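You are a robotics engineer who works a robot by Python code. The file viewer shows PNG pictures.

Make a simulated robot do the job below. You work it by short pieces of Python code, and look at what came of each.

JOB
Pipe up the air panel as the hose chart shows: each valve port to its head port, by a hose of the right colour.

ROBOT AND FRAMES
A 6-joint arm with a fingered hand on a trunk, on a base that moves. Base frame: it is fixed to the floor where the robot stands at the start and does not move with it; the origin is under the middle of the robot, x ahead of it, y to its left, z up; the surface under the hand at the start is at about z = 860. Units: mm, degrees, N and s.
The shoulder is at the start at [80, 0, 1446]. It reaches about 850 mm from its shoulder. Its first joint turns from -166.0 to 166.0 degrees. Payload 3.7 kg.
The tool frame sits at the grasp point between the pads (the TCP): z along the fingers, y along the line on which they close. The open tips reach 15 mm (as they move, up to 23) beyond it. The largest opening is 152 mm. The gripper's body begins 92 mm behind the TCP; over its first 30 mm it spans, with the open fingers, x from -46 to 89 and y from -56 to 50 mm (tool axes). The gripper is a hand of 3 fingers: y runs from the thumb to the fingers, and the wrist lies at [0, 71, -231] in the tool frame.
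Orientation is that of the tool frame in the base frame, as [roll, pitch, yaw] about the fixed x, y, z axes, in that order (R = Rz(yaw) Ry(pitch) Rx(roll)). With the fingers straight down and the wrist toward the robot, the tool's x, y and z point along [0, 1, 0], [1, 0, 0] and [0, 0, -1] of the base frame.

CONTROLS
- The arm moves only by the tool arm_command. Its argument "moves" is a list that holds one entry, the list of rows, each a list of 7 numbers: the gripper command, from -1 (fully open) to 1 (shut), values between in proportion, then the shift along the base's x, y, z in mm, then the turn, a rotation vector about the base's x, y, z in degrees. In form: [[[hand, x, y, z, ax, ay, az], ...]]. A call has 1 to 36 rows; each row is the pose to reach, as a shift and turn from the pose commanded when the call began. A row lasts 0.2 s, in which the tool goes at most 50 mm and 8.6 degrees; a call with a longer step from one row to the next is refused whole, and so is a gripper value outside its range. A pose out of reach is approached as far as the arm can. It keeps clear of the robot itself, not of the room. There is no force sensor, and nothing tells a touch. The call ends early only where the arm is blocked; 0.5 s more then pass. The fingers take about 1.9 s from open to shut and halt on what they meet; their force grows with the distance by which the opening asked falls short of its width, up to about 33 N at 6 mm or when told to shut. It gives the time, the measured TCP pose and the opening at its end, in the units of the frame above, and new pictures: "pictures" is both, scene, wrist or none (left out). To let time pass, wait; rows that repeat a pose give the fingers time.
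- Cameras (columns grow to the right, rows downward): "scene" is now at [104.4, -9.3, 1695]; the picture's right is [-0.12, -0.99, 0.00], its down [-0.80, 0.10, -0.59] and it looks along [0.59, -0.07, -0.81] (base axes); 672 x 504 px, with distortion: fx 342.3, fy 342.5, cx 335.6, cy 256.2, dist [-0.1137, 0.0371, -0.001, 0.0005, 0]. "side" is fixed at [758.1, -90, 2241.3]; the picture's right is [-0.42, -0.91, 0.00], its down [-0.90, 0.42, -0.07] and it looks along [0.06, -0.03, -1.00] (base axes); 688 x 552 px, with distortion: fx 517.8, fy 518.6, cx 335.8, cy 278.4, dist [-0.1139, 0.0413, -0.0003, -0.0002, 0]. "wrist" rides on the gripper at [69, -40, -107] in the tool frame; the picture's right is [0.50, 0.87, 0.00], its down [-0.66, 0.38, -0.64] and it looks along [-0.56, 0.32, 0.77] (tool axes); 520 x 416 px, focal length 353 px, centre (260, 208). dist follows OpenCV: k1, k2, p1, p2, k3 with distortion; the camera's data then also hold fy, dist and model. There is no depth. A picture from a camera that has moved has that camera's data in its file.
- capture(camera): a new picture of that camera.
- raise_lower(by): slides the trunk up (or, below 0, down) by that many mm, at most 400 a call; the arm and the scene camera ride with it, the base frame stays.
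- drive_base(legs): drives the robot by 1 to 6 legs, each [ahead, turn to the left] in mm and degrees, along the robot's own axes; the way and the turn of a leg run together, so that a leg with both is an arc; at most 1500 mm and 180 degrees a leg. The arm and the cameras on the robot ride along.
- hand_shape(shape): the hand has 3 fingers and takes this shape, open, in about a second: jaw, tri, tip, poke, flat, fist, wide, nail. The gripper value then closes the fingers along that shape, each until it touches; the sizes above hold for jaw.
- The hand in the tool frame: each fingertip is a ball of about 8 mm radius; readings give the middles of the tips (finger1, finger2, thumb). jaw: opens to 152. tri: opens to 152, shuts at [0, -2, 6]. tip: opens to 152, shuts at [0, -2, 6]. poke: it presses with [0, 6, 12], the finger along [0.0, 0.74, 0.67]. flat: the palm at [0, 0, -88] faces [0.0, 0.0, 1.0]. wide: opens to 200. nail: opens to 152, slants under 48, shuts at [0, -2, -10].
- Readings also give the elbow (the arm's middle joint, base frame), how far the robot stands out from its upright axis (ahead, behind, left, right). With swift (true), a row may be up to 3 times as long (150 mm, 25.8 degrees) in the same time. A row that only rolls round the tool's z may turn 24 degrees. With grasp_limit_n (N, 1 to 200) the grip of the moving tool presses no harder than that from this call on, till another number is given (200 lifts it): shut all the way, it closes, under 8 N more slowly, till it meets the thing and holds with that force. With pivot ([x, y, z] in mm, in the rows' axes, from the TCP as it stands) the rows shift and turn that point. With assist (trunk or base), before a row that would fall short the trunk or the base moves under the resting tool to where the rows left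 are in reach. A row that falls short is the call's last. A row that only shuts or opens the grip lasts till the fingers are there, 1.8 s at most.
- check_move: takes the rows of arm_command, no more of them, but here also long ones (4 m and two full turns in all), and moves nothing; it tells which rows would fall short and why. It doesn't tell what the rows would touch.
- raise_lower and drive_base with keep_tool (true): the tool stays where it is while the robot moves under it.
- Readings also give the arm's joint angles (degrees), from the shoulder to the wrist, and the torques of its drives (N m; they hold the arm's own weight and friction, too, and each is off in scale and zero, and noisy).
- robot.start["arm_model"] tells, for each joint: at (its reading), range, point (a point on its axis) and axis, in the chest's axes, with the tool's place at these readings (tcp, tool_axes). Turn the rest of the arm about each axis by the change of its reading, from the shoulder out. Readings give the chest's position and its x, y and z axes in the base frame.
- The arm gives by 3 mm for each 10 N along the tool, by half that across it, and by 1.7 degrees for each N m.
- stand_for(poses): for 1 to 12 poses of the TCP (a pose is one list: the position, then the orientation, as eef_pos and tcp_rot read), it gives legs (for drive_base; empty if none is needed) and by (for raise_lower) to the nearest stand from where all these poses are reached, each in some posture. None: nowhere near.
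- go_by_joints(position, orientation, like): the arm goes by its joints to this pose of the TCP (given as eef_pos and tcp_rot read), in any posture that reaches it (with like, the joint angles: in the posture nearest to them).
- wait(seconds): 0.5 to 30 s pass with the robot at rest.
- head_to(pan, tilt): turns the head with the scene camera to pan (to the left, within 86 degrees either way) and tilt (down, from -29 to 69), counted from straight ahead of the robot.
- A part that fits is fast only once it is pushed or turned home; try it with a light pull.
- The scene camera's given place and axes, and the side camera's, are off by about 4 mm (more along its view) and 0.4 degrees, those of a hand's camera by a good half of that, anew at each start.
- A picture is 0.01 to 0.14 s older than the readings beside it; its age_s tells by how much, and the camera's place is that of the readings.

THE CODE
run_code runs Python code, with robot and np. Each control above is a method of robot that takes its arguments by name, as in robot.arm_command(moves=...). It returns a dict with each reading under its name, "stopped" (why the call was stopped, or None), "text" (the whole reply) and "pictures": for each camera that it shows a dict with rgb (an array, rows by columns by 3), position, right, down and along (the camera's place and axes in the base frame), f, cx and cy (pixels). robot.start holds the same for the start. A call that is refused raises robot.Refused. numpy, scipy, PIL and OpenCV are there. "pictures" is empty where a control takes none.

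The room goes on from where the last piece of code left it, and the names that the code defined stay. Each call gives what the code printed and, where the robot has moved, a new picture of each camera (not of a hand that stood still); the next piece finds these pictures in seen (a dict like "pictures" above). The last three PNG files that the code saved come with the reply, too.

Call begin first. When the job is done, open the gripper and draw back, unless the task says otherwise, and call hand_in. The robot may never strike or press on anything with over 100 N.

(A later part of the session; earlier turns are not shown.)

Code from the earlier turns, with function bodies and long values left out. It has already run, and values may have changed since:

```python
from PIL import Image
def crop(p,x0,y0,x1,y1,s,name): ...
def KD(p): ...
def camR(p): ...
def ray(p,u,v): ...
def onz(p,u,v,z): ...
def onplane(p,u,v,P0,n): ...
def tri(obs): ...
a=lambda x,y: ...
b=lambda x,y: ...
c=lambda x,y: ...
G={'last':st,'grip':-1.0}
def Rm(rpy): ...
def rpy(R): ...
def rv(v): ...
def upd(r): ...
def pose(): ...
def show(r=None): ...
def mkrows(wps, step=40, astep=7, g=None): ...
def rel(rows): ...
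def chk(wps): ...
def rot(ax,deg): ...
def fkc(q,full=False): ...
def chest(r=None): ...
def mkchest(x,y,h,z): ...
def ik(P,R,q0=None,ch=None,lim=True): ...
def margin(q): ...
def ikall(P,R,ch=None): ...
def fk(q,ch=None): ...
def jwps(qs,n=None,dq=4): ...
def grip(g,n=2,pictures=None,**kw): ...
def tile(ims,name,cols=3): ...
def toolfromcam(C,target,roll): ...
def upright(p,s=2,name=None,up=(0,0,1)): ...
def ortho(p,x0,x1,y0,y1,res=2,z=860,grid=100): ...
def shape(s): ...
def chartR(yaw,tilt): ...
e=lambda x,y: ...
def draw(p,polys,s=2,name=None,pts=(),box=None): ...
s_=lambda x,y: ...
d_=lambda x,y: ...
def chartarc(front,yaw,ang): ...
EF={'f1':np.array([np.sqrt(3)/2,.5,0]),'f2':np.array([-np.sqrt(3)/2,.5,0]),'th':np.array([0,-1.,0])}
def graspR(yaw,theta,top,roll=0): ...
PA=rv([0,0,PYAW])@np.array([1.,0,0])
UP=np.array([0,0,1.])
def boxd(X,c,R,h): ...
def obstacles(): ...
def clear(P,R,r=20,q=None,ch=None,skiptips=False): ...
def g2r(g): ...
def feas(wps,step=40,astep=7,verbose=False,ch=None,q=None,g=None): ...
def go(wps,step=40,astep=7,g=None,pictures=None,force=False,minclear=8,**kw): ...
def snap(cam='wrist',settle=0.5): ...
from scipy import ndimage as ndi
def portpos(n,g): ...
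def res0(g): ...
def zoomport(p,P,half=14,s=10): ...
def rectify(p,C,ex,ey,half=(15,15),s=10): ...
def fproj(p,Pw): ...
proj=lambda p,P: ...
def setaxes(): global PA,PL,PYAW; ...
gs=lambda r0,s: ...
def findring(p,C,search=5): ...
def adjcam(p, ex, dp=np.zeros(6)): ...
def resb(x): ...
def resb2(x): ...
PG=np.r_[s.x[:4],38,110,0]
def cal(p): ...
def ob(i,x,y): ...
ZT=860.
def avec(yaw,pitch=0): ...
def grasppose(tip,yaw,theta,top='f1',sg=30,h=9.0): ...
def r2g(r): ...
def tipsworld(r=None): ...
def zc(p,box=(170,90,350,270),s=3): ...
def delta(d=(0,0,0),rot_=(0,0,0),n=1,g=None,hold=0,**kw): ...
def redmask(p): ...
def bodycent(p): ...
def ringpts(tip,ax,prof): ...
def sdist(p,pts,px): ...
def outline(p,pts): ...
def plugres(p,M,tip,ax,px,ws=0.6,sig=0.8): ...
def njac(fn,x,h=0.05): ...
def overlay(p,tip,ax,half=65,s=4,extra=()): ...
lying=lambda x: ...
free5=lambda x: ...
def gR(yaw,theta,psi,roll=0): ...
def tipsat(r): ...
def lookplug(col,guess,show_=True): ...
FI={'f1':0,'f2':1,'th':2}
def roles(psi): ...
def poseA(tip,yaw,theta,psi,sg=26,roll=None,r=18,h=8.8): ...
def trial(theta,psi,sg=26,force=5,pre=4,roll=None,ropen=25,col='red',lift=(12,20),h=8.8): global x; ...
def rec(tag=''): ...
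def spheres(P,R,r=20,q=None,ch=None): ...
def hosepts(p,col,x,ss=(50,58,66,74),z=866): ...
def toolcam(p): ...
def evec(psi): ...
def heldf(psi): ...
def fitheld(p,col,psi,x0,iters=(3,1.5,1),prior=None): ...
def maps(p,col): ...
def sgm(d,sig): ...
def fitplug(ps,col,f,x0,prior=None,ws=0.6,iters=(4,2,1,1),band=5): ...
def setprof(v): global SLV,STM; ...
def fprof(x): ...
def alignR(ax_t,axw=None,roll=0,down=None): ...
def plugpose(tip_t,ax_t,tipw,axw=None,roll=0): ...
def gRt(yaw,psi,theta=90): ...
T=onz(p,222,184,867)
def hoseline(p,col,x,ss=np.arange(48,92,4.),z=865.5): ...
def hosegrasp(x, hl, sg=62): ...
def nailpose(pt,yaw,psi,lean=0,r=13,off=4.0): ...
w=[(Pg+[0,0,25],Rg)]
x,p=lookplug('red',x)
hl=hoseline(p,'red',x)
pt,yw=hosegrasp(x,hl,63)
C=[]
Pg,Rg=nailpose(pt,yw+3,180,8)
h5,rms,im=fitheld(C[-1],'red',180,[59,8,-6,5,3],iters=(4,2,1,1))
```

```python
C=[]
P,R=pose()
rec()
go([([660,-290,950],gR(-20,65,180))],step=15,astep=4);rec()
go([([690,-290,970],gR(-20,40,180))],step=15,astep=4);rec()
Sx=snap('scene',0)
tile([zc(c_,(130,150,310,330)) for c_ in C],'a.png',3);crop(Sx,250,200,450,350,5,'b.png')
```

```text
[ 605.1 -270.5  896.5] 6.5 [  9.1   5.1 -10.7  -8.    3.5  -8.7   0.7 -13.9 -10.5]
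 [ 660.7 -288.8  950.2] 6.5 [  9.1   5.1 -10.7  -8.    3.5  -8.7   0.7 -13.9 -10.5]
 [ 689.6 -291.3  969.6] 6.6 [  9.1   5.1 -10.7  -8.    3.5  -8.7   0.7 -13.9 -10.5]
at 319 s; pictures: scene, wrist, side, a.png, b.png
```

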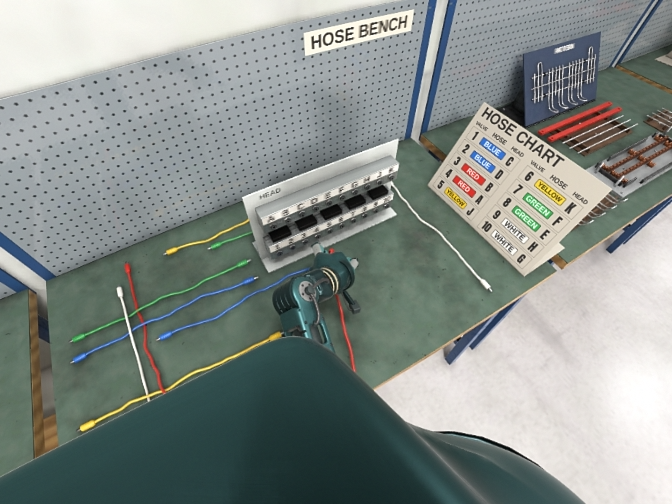

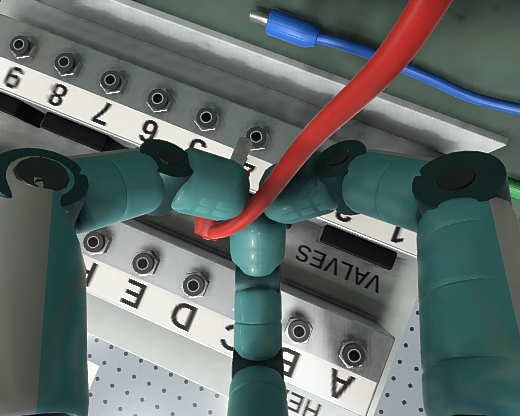

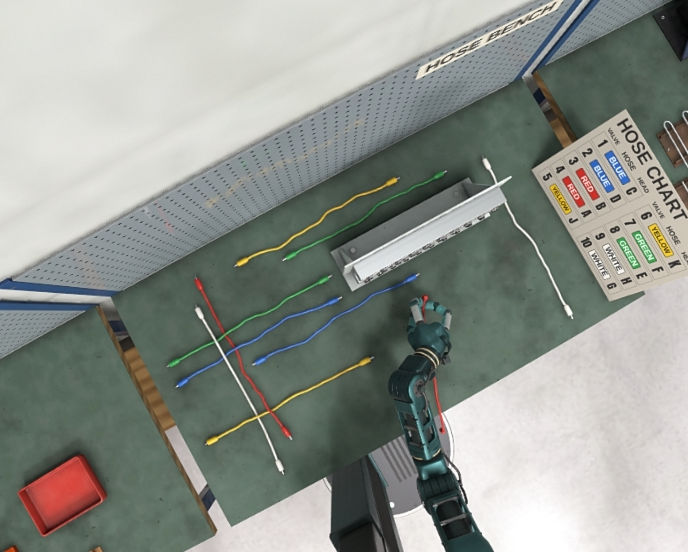

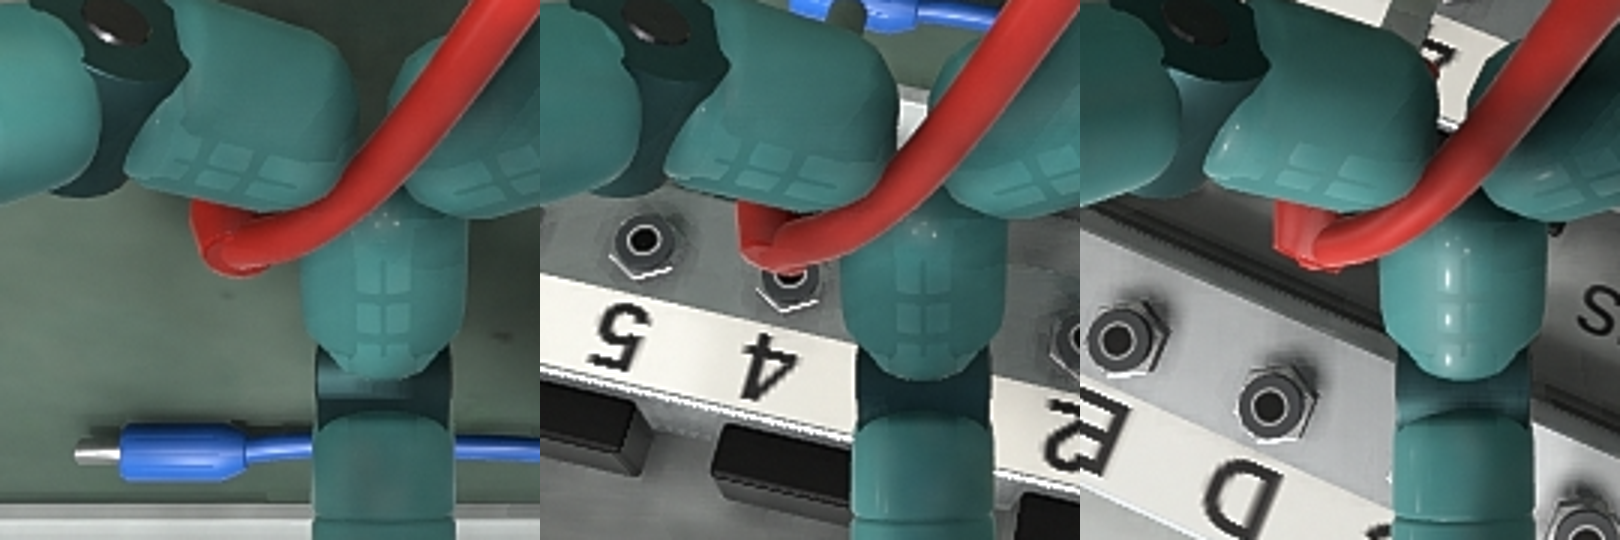

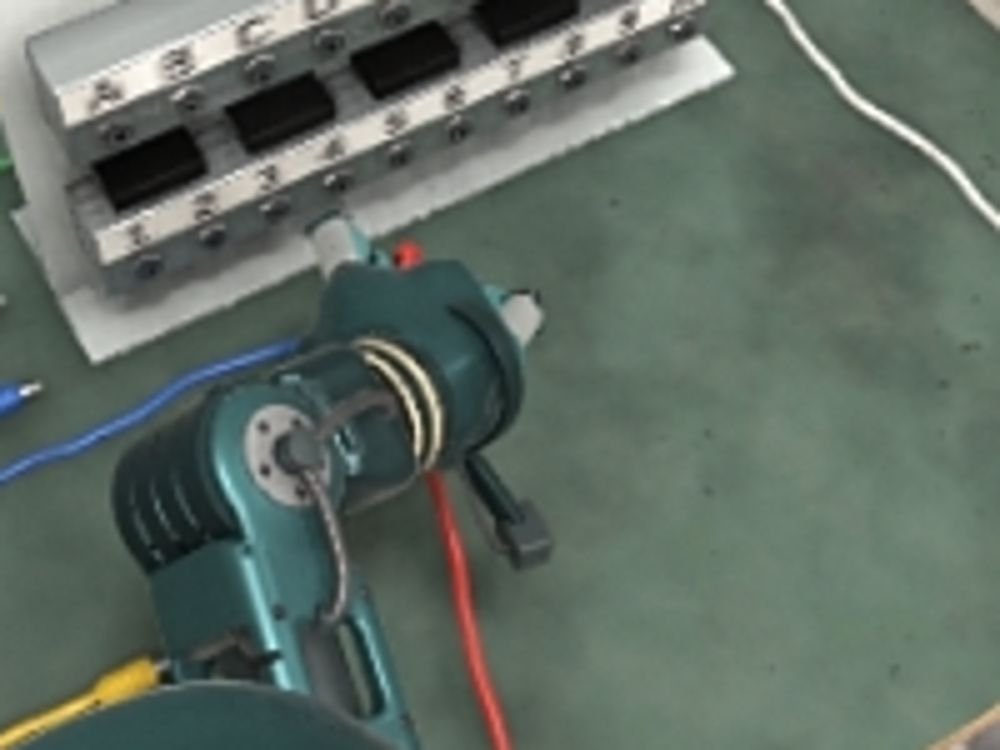

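```python
w=[([680,-291,930],gR(-10,70,180)),([690,-291,895],gR(-10,80,180)),([680,-291,880],gR(-10,80,180))]
print(feas(w));go(w,step=12,astep=4)
grip(r2g(32),3);p1=snap()
grip(-0.3,3);delta([-15,0,60],n=4);p2=snap()
go([([560,-290,1020],gR(-10,75,180))]);p3=snap()
tile([p1['rgb'],p2['rgb'],p3['rgb']],'a.png',3)
```

```text
{'margin': 26.8, 'err': 0.0, 'maxjump': 11.1, 'q': array([-74.56,  29.65,   0.  ,  66.02, -39.85, -85.71, -88.4 ]), 'clear': (20.6, 'table', 'f1')}
at 329 s; pictures: scene, wrist, side, a.png
```

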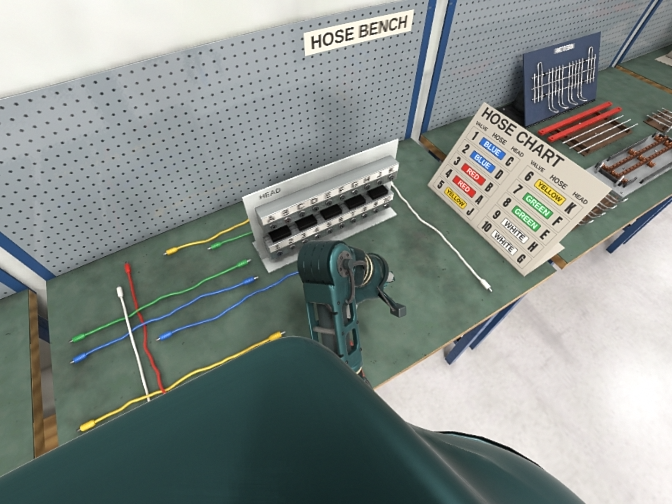

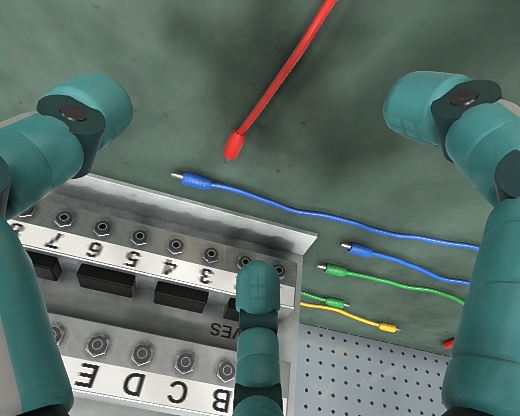

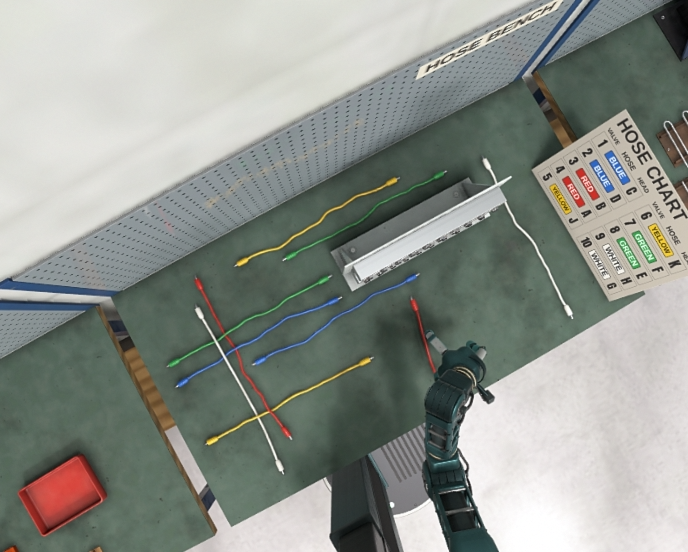

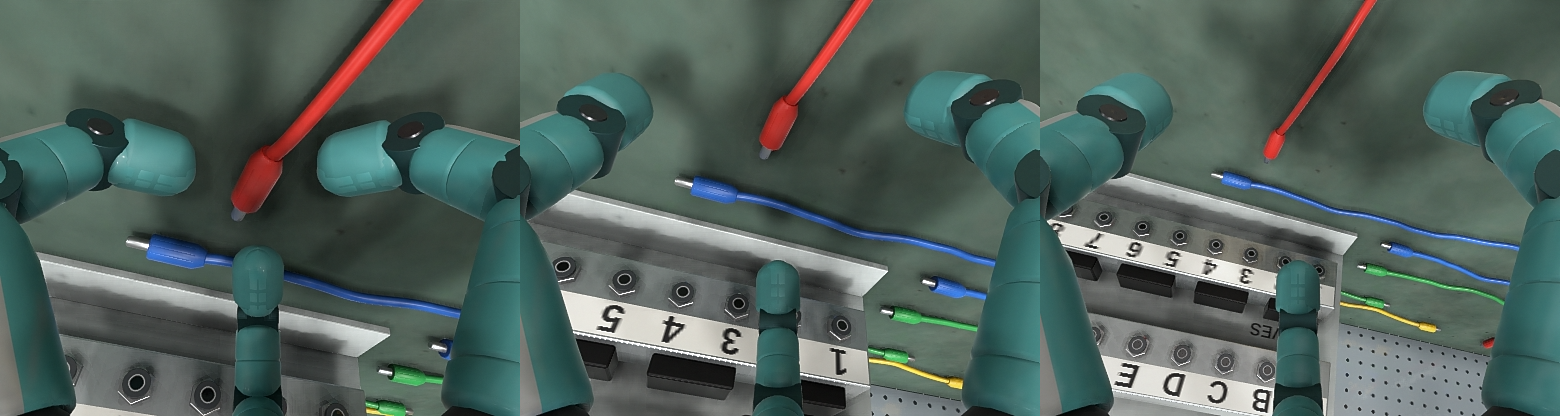

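```python
for psi in (-30,90,210):
  for th in (90,110,70):
    so=ikall([320,-240,860],gR(-10,th,psi));print(psi,th,[(s.round().astype(int).tolist(),round(margin(s))) for s in so])
for roll in range(-180,180,30):
    Pt,Rt=toolfromcam([380,-560,1010],[380,-260,850],roll)
    print(roll,Pt,Rt[:,2].round(2).tolist(),[ (s.round().tolist(),round(margin(s))) for s in ikall(Pt,Rt)])
```

```text
-30 90 []
-30 110 []
-30 70 []
90 90 []
90 110 []
90 70 []
210 90 [([-58, -32, 0, 130, -28, -69, -134], 17)]
210 110 [([-66, -18, 0, 122, -33, -94, -142], 21)]
210 70 [([-26, -44, 0, 128, 7, -32, -167], 5)]
-180 [ 380.   -445.84  940.61] [-0.0, 0.37, -0.93] [([-14.0, 19.0, 0.0, 97.0, 32.0, -102.0, 155.0], 13)]
-150 [ 376.25 -445.36  941.5 ] [-0.32, 0.41, -0.85] [([-26.0, 25.0, 0.0, 89.0, 3.0, -106.0, 171.0], 1)]
-120 [ 373.5  -444.07  943.92] [-0.56, 0.52, -0.64] []
-90 [ 372.5  -442.3   947.23] [-0.64, 0.68, -0.36] []
-60 [ 373.5  -440.54  950.54] [-0.56, 0.83, -0.08] []
-30 [ 376.25 -439.25  952.96] [-0.32, 0.94, 0.13] []
0 [ 380.   -438.77  953.85] [0.0, 0.98, 0.21] []
30 [ 383.75 -439.25  952.96] [0.32, 0.94, 0.13] []
60 [ 386.5  -440.54  950.54] [0.56, 0.83, -0.08] []
90 [ 387.5  -442.31  947.23] [0.64, 0.68, -0.36] []
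120 [ 386.5  -444.07  943.92] [0.56, 0.52, -0.64] [([3.0, 27.0, 0.0, 58.0, 83.0, -112.0, 107.0], 3)]
150 [ 383.75 -445.36  941.5 ] [0.32, 0.41, -0.85] [([-3.0, 19.0, 0.0, 87.0, 62.0, -102.0, 134.0], 13)]
at 329 s; pictures: none, as the robot has not moved
```

```python
shape('jaw')
upd(robot.drive_base(legs=[[-90,0]]));show()
w=[([430,-250,1000],gR(-10,85,195)),([290,-235,930],gR(-10,90,210))]
print(feas(w,g=-0.3));print(chk(w))
go(w,g=-0.3);p1=cal(snap());show()
```

```text
t 331.7 pos [554.3, -195.9, 1019.7] rot [-179.9, 15.0, 170.0] w 151.1 q [-70.6, 15.2, 0.0, 121.6, -41.7, -111.3, -114.7] base [188.5, 49.9, -86.2] chestz 1394.8
{'margin': 0.0, 'err': 3.7, 'maxjump': 9.9, 'q': array([ -24.  ,  -20.38,    0.  ,  139.6 ,   -5.1 ,  -79.68, -172.  ]), 'clear': (79.4, 'table', 'f2tip')}
every row is in reach
fingertips at the last pose, as now bent (base frame): [[207.0, -223.0, 924.0], [344.0, -173.0, 924.0], [318.0, -317.0, 923.0]]
Traceback (most recent call last):
  File "code65", line 6, in <module>
    go(w,g=-0.3);p1=cal(snap());show()
    ~~^^^^^^^^^^
  File "code32", line 48, in go
    raise Exception('infeasible %s'%f)
Exception: infeasible {'margin': 0.0, 'err': 3.7, 'maxjump': 9.9, 'q': array([ -24.  ,  -20.38,    0.  ,  139.6 ,   -5.1 ,  -79.68, -172.  ]), 'clear': (79.4, 'table', 'f2tip')}
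at 332 s; pictures: scene, wrist, side
```

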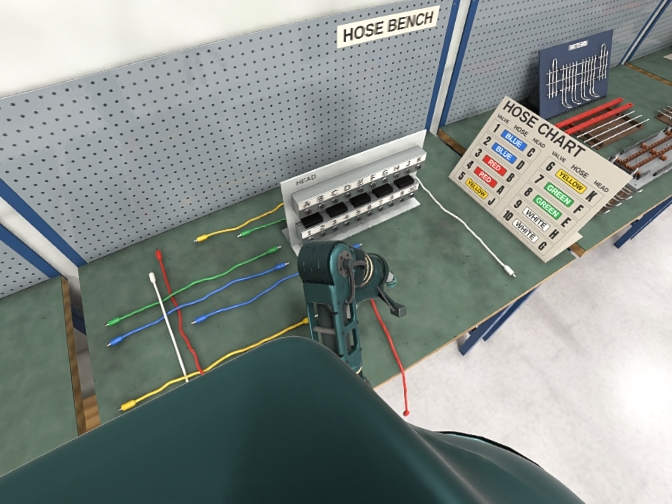

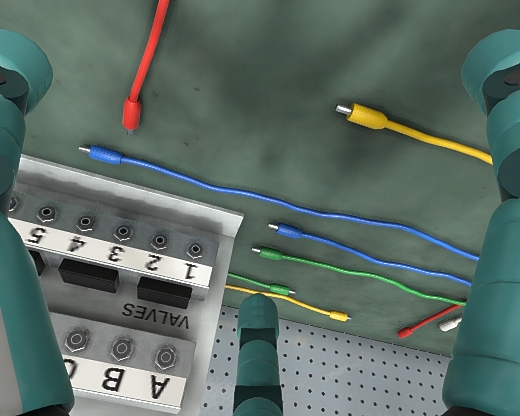

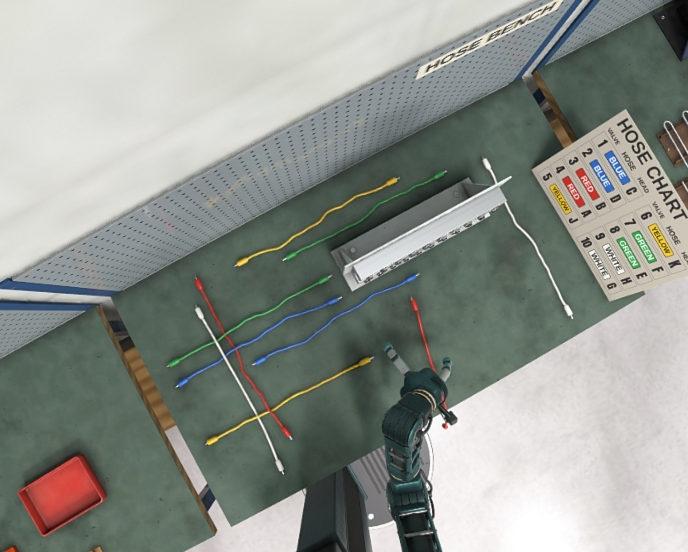

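```python
Sx,Dx=seen['scene'],seen['side']
print(tri([(Sx,406,412),(Dx,444,426)]))
crop(Sx,350,280,450,430,6,'a.png');crop(Dx,410,380,480,450,8,'b.png')
```

```text
(array([ 322.62, -239.73,  727.04]), array([3.51, 3.51]))
at 332 s; pictures: a.png, b.png
```

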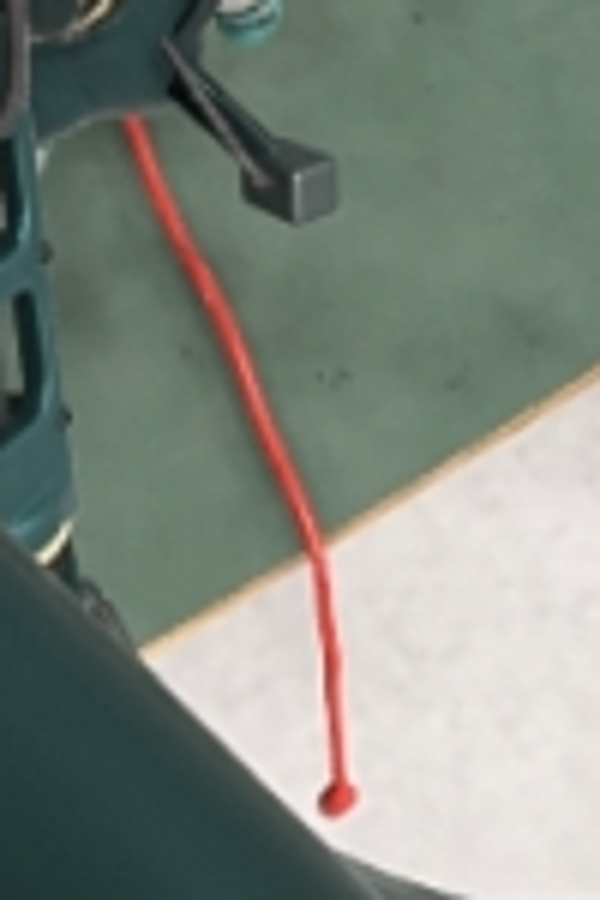

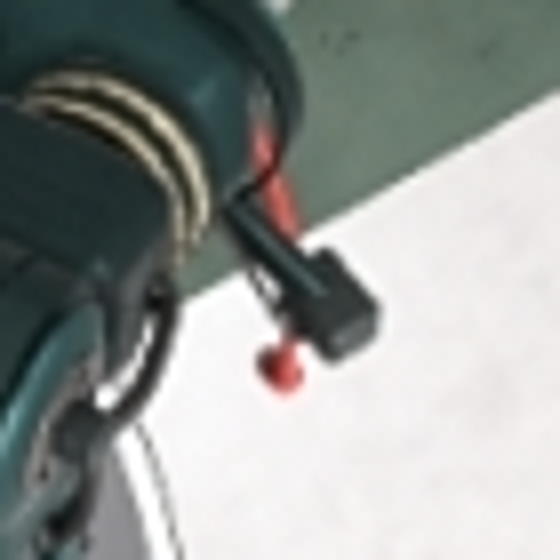

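```python
ps=[cal(p2),cal(p3),cal(snap())]
T=onz(ps[0],246,155,865);print(T)
x5,rms,s=fitplug(ps,'red',free5,[T[0],T[1],865,-8,-5]);print(x5,rms,free5(x5)[0]-42*free5(x5)[1])
tile([overlay(q,*free5(x5),half=50,s=5) for q in ps],'a.png',3)
```

```text
[ 709.81 -290.21  865.  ]
[ 711.68 -292.49  866.88   -3.66    3.91] 0.09445566771652268 [ 669.86 -289.82  864.02]
at 332 s; pictures: scene, wrist, side, a.png
```

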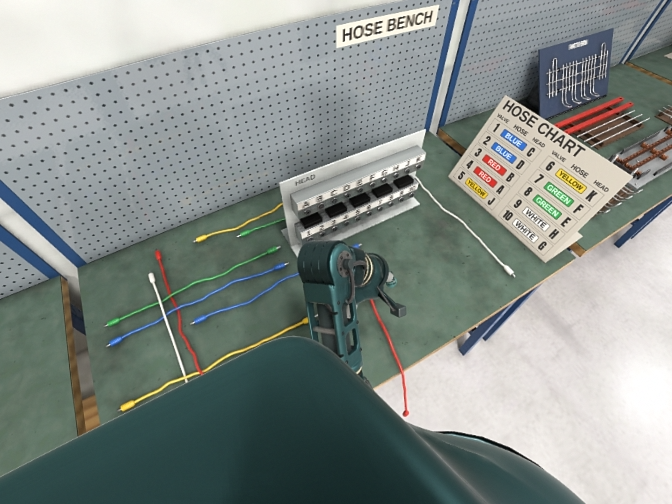

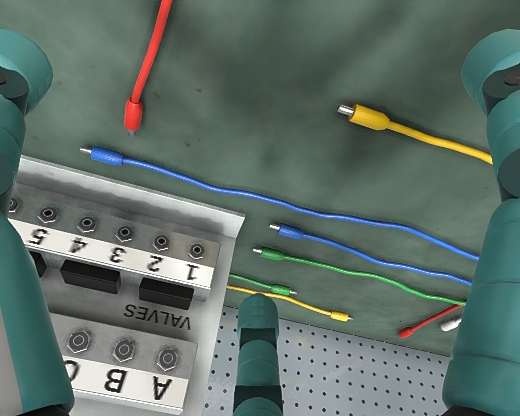

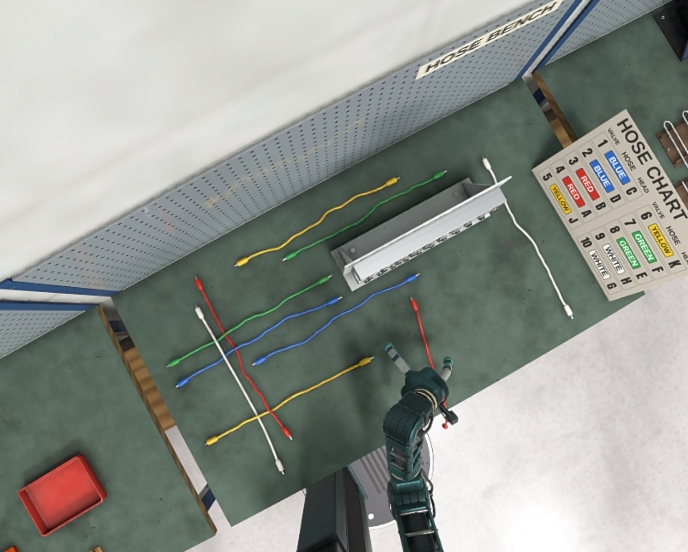

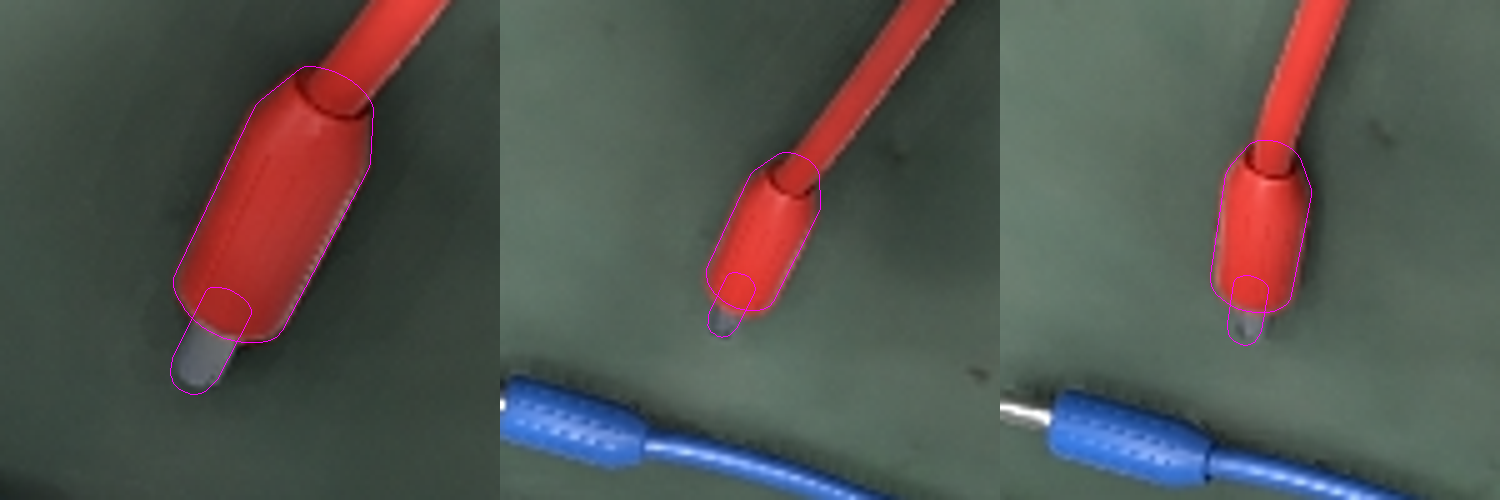

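```python
upd(robot.drive_base(legs=[[200,0]]));show()
x=np.array([711.5,-292.3,-3.7])
C=trial(90,180,sg=35,force=4,pre=5,lift=(12,15))
h5,rms,im=fitheld(C[-1],'red',180,[35,8,6,10,0],iters=(4,2,1,1));print(h5,round(rms,3),'rear',h5[:3]-42*avec(h5[3],h5[4]))
Image.fromarray(im).save('b.png')
```

```text
t 334.2 pos [568.3, -399.2, 1018.8] rot [179.8, 14.9, 170.0] w 151.1 q [-70.6, 15.2, 0.0, 121.6, -41.7, -111.3, -114.7] base [204.6, -152.5, -85.9] chestz 1396.8
plug [ 711.34 -291.77   -2.71] 0.073
[ 676.59 -285.61  874.8 ] [ 677.2 -286.4  874.6] [ 21.2  12.7   6.5 -20.3  11.5   6.7   0.1 -25.2   7.3] [868.03 867.97 867.3 ]
[ 676.9 -285.1  875.6] 18.0 [  9.    4.6   6.1 -15.4   9.4   5.6   0.1 -19.3   6.6] [869.48 870.03 869.  ]
[ 676.8 -285.5  882.3] 11.4 [  3.1   2.1   5.9 -11.2   6.7   4.3   0.1 -18.5   6.6]
[ 676.6 -285.4  898. ] 11.4 [  3.1   2.1   5.9 -11.2   6.7   4.3   0.1 -18.5   6.6]
[19.65 11.85 19.91 -6.86 44.85] 0.128 rear [-9.91 15.41 -9.71]
at 347 s; pictures: scene, wrist, side, a.png, b.png
```

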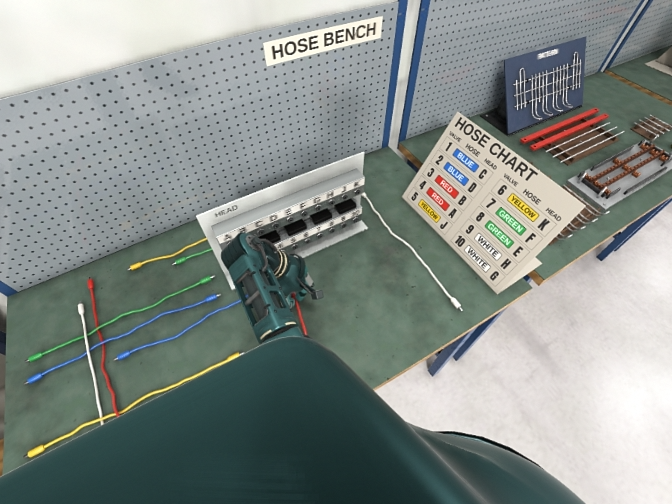

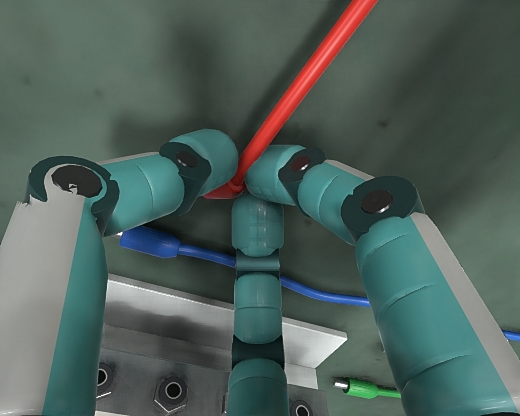

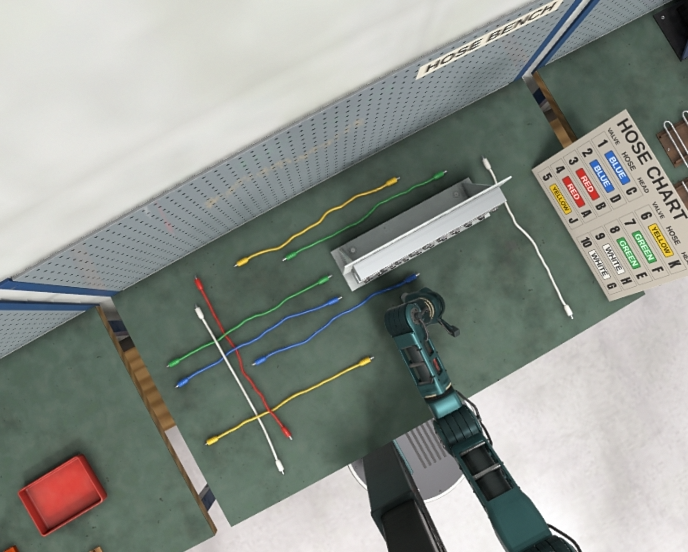

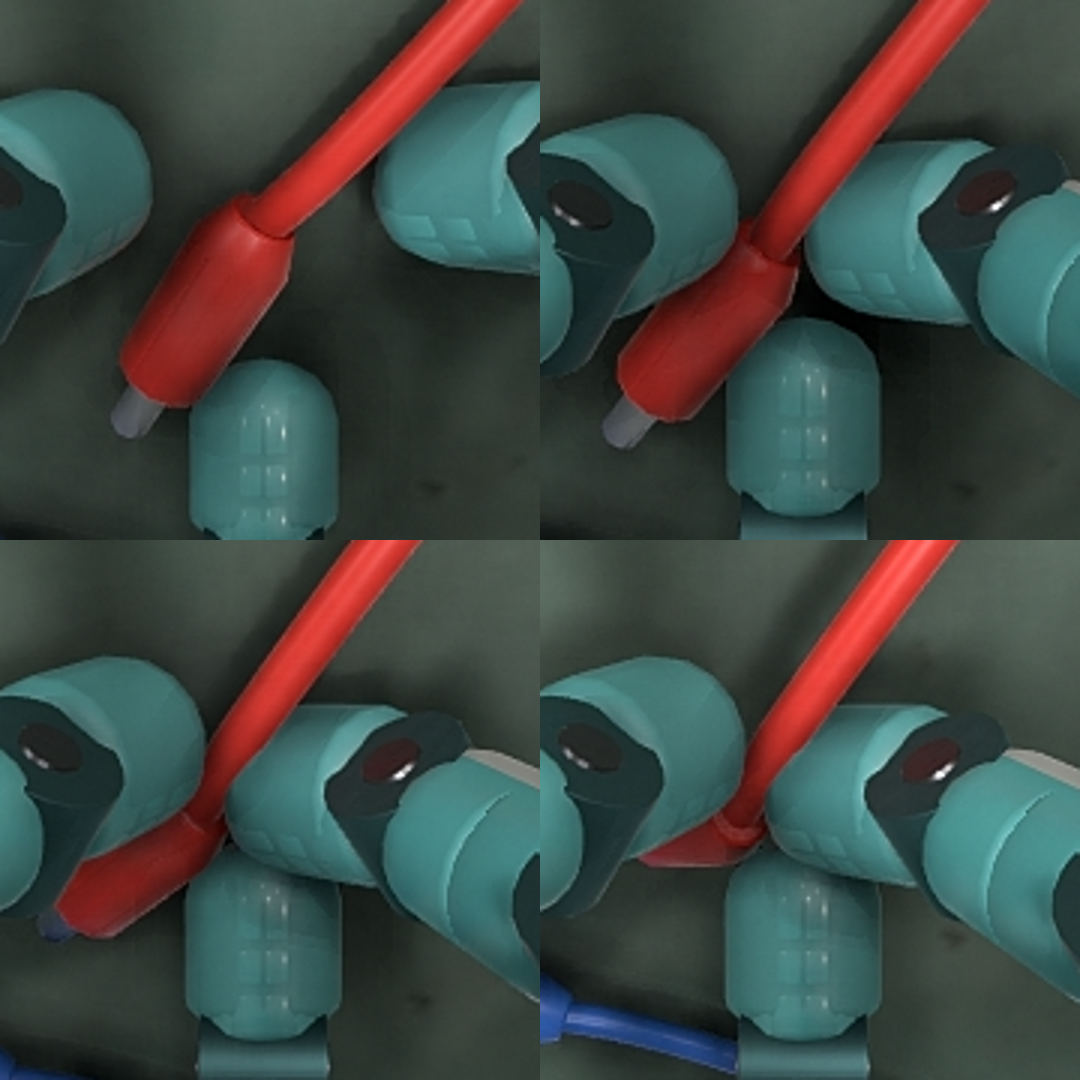

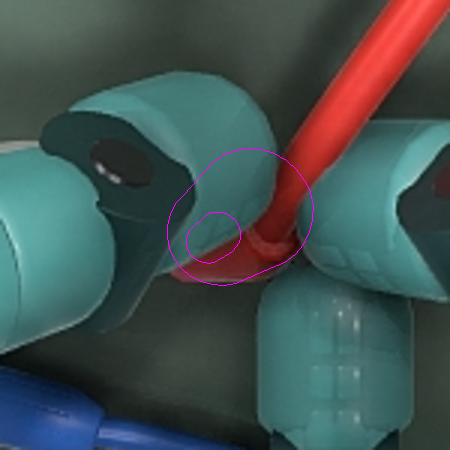

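```python
C=[]
delta([10,0,25],n=4);rec();upd(robot.wait(seconds=1.5));rec()
Sx=snap('scene',0)
tile([zc(c_) for c_ in C],'a.png',2);crop(Sx,220,230,370,350,6,'b.png')
```

```text
[ 686.8 -286.9  921.7] 3.3 [  3.6   1.5   7.9  -7.5   5.4   9.2  -0.4 -17.5   6. ]
 [ 686.7 -286.9  921.7] 3.3 [  3.6   1.5   7.9  -8.5   4.9   7.7   0.  -16.8   6.1]
at 352 s; pictures: scene, wrist, side, a.png, b.png
```

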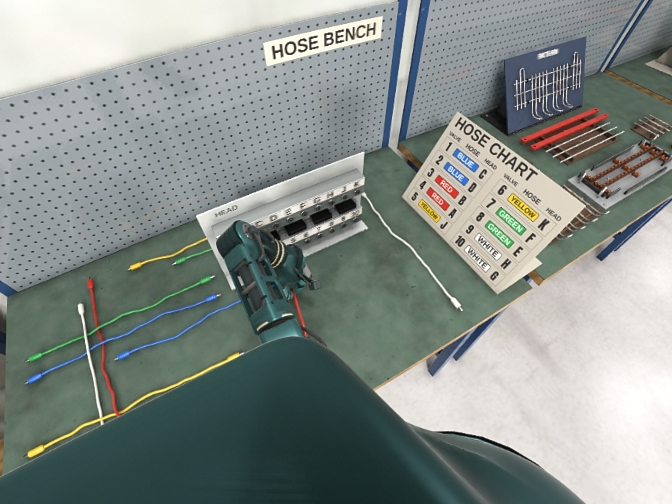

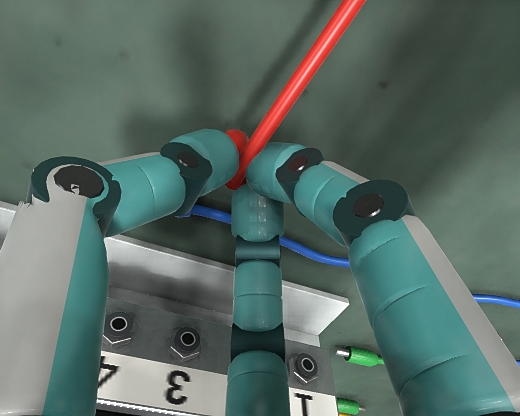

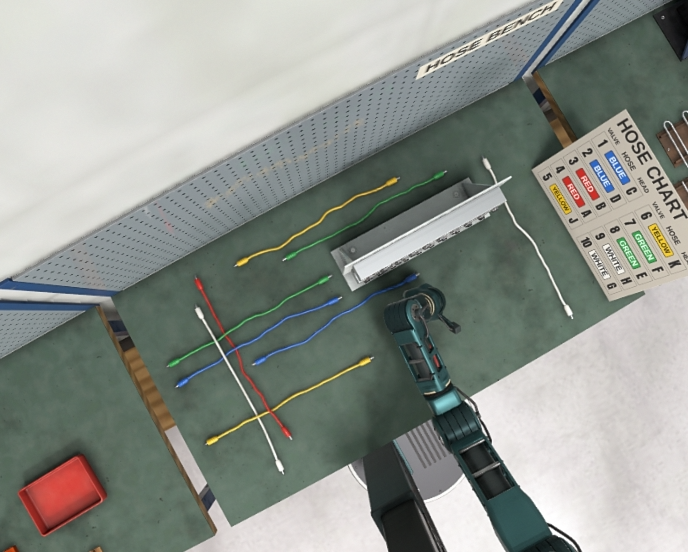

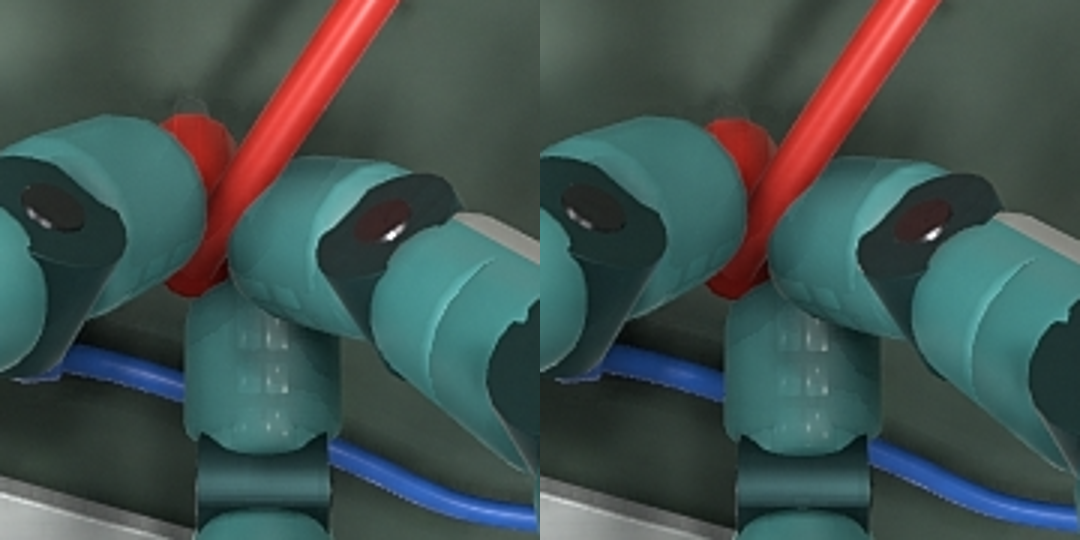

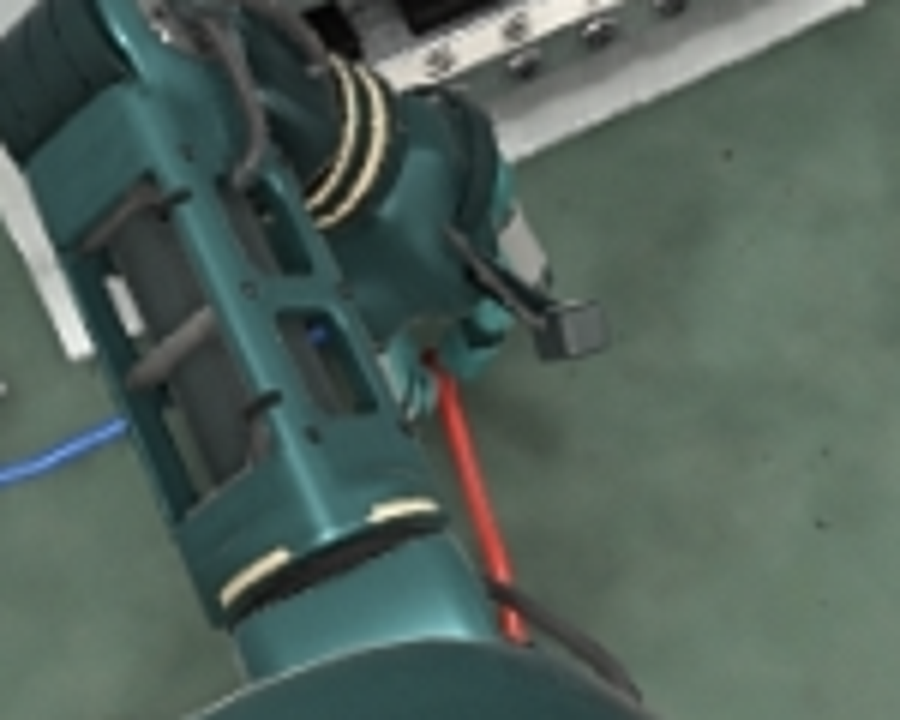

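```python
q=toolcam(C[-1]);o,d1=ray(q,235,180);_,d2=ray(q,233,125.5)
lam=np.linalg.lstsq(np.c_[d1,-d2],np.array([0,0,-42.]),rcond=None)[0];Jt=o+lam[0]*d1;print(Jt,o+lam[1]*d2)
h5,rms,im=fitheld(C[-1],'red',180,[-Jt[0],-Jt[1],Jt[2]+42,0,88],iters=(2,1));print(h5,rms)
P,R=pose();ztouch=ZT+Jt[2]+42;print(ztouch)
off=R@np.array([Jt[0],Jt[1],0])
C=[]
delta([0,0,ztouch-1.5-P[2]],n=4);rec()
dz=-(Jt[2]+42-(28+6))+1.5
rows=[[r2g(16),*(off*k),0,0,0] for k in (0.5,1,1)]
rows[0][3]=dz*0.5;rows[1][3]=dz;rows[2][3]=dz
upd(robot.arm_command(moves=[[list(map(float,r_)) for r_ in rows]]));G['grip']=r2g(16);rec()
grip(1,3,grasp_limit_n=5);rec()
delta([0,0,15],n=3);rec()
tile([zc(c_) for c_ in C],'a.png',2)
```

```text
[  3.37 -11.87  -3.86] [  1.91 -14.47  37.93]
[-12.81  10.82  19.4  -39.02  86.66] 0.26071803654358444
898.1430583881709
 [ 687.8 -285.6  900.9] 3.7 [  3.6   1.5   7.9  -8.5   4.9   7.7   0.6 -17.    5.5]
 [ 681.6 -297.6  894.5] 16.6 [ 14.8   9.3   6.2 -13.9   8.4   6.    0.  -16.2   5.2]
 [ 681.7 -297.6  894.5] 13.2 [ 13.8   7.4   5.9  -6.6   4.2   5.3   0.3 -15.2   5.1]
 [ 682.4 -297.5  909.8] 12.6 [ 12.8   8.2   5.2  -6.6   4.2   5.3   0.1 -14.    5.6]
at 359 s; pictures: scene, wrist, side, a.png
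```

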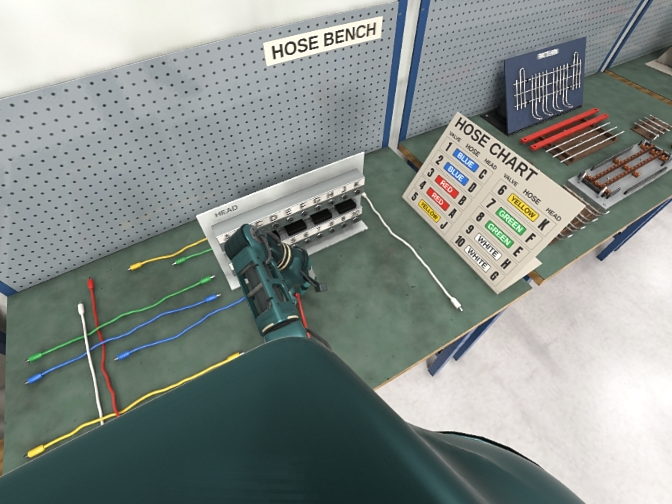

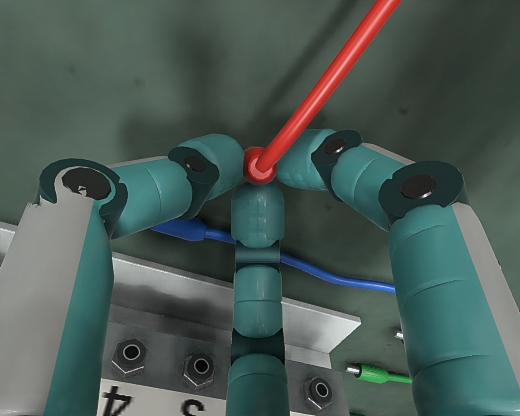

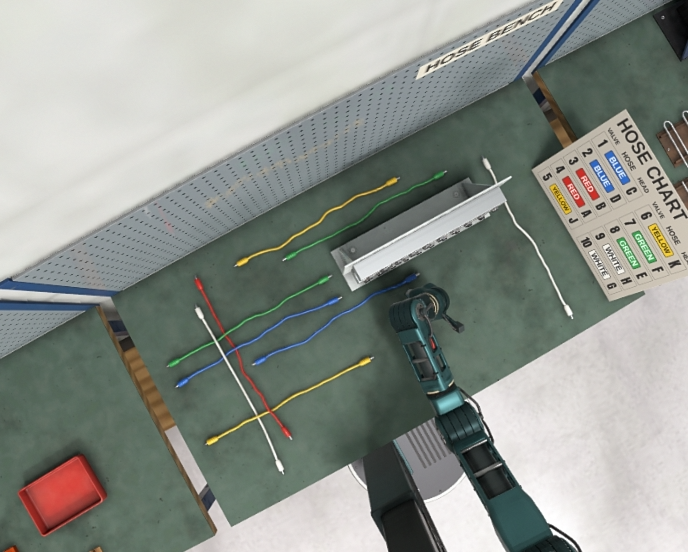

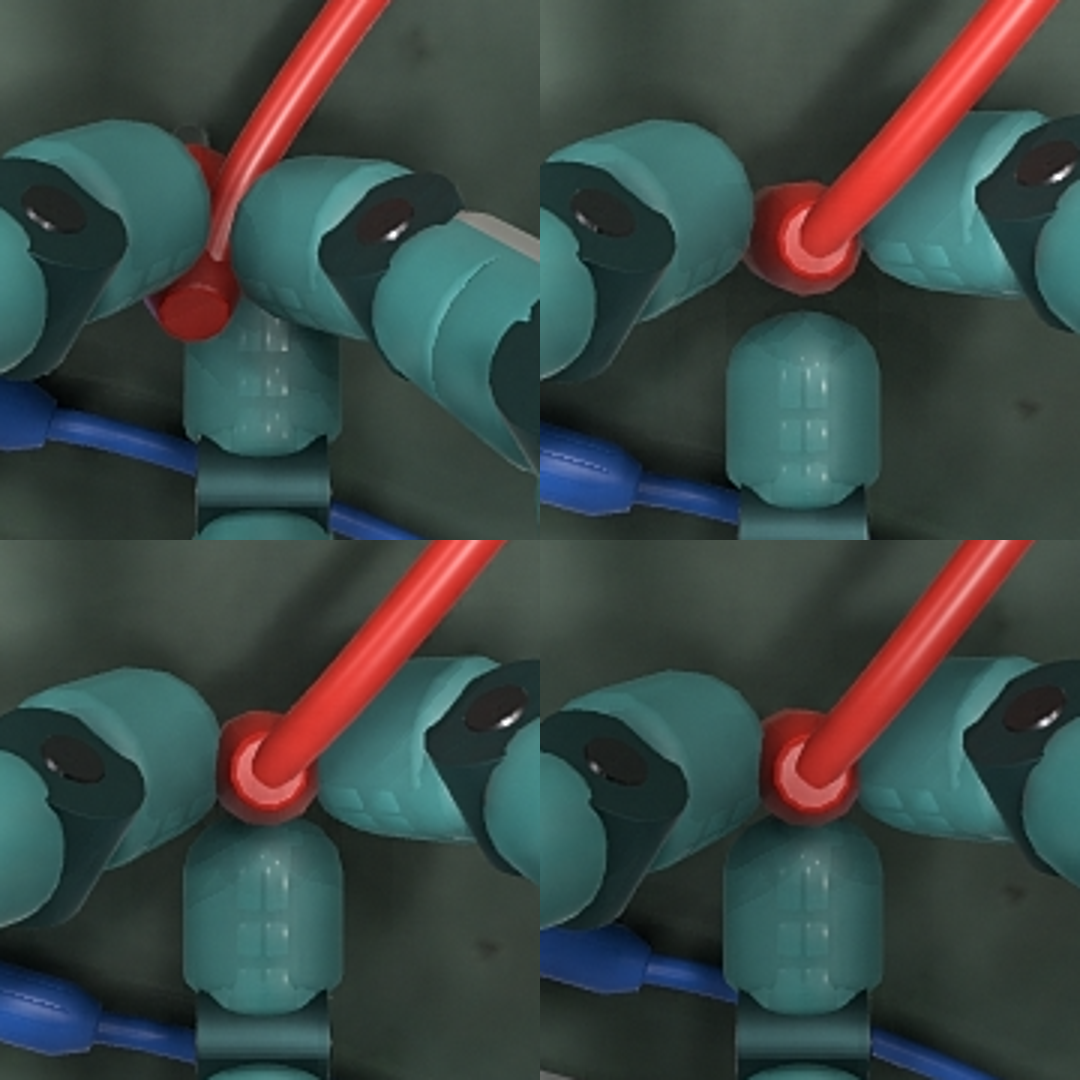

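```python
C=[]
delta([-10,0,25],n=3);rec()
for F in (10,18):
    grip(1,3,grasp_limit_n=F);rec(F)
upd(robot.wait(seconds=3));rec()
tile([zc(c_,(225,130,295,200),8) for c_ in C],'a.png',2)
```

```text
[ 672.5 -298.2  934.4] 12.6 [ 12.8   8.2   5.2  -6.6   4.2   5.3   0.1 -14.    5.6]
10 [ 672.6 -298.2  934.4] 12.3 [ 12.8   8.2   5.2  -5.9   3.1   4.1   0.1 -14.    5.6]
18 [ 672.6 -298.2  934.4] 12.0 [ 13.3   6.9   5.5  -6.3   2.4   4.8   0.7 -12.6   5.8]
 [ 672.6 -298.2  934.4] 12.0 [ 13.3   6.9   5.5  -4.8   3.1   4.5   0.7 -12.6   5.8]
at 367 s; pictures: scene, wrist, side, a.png
```

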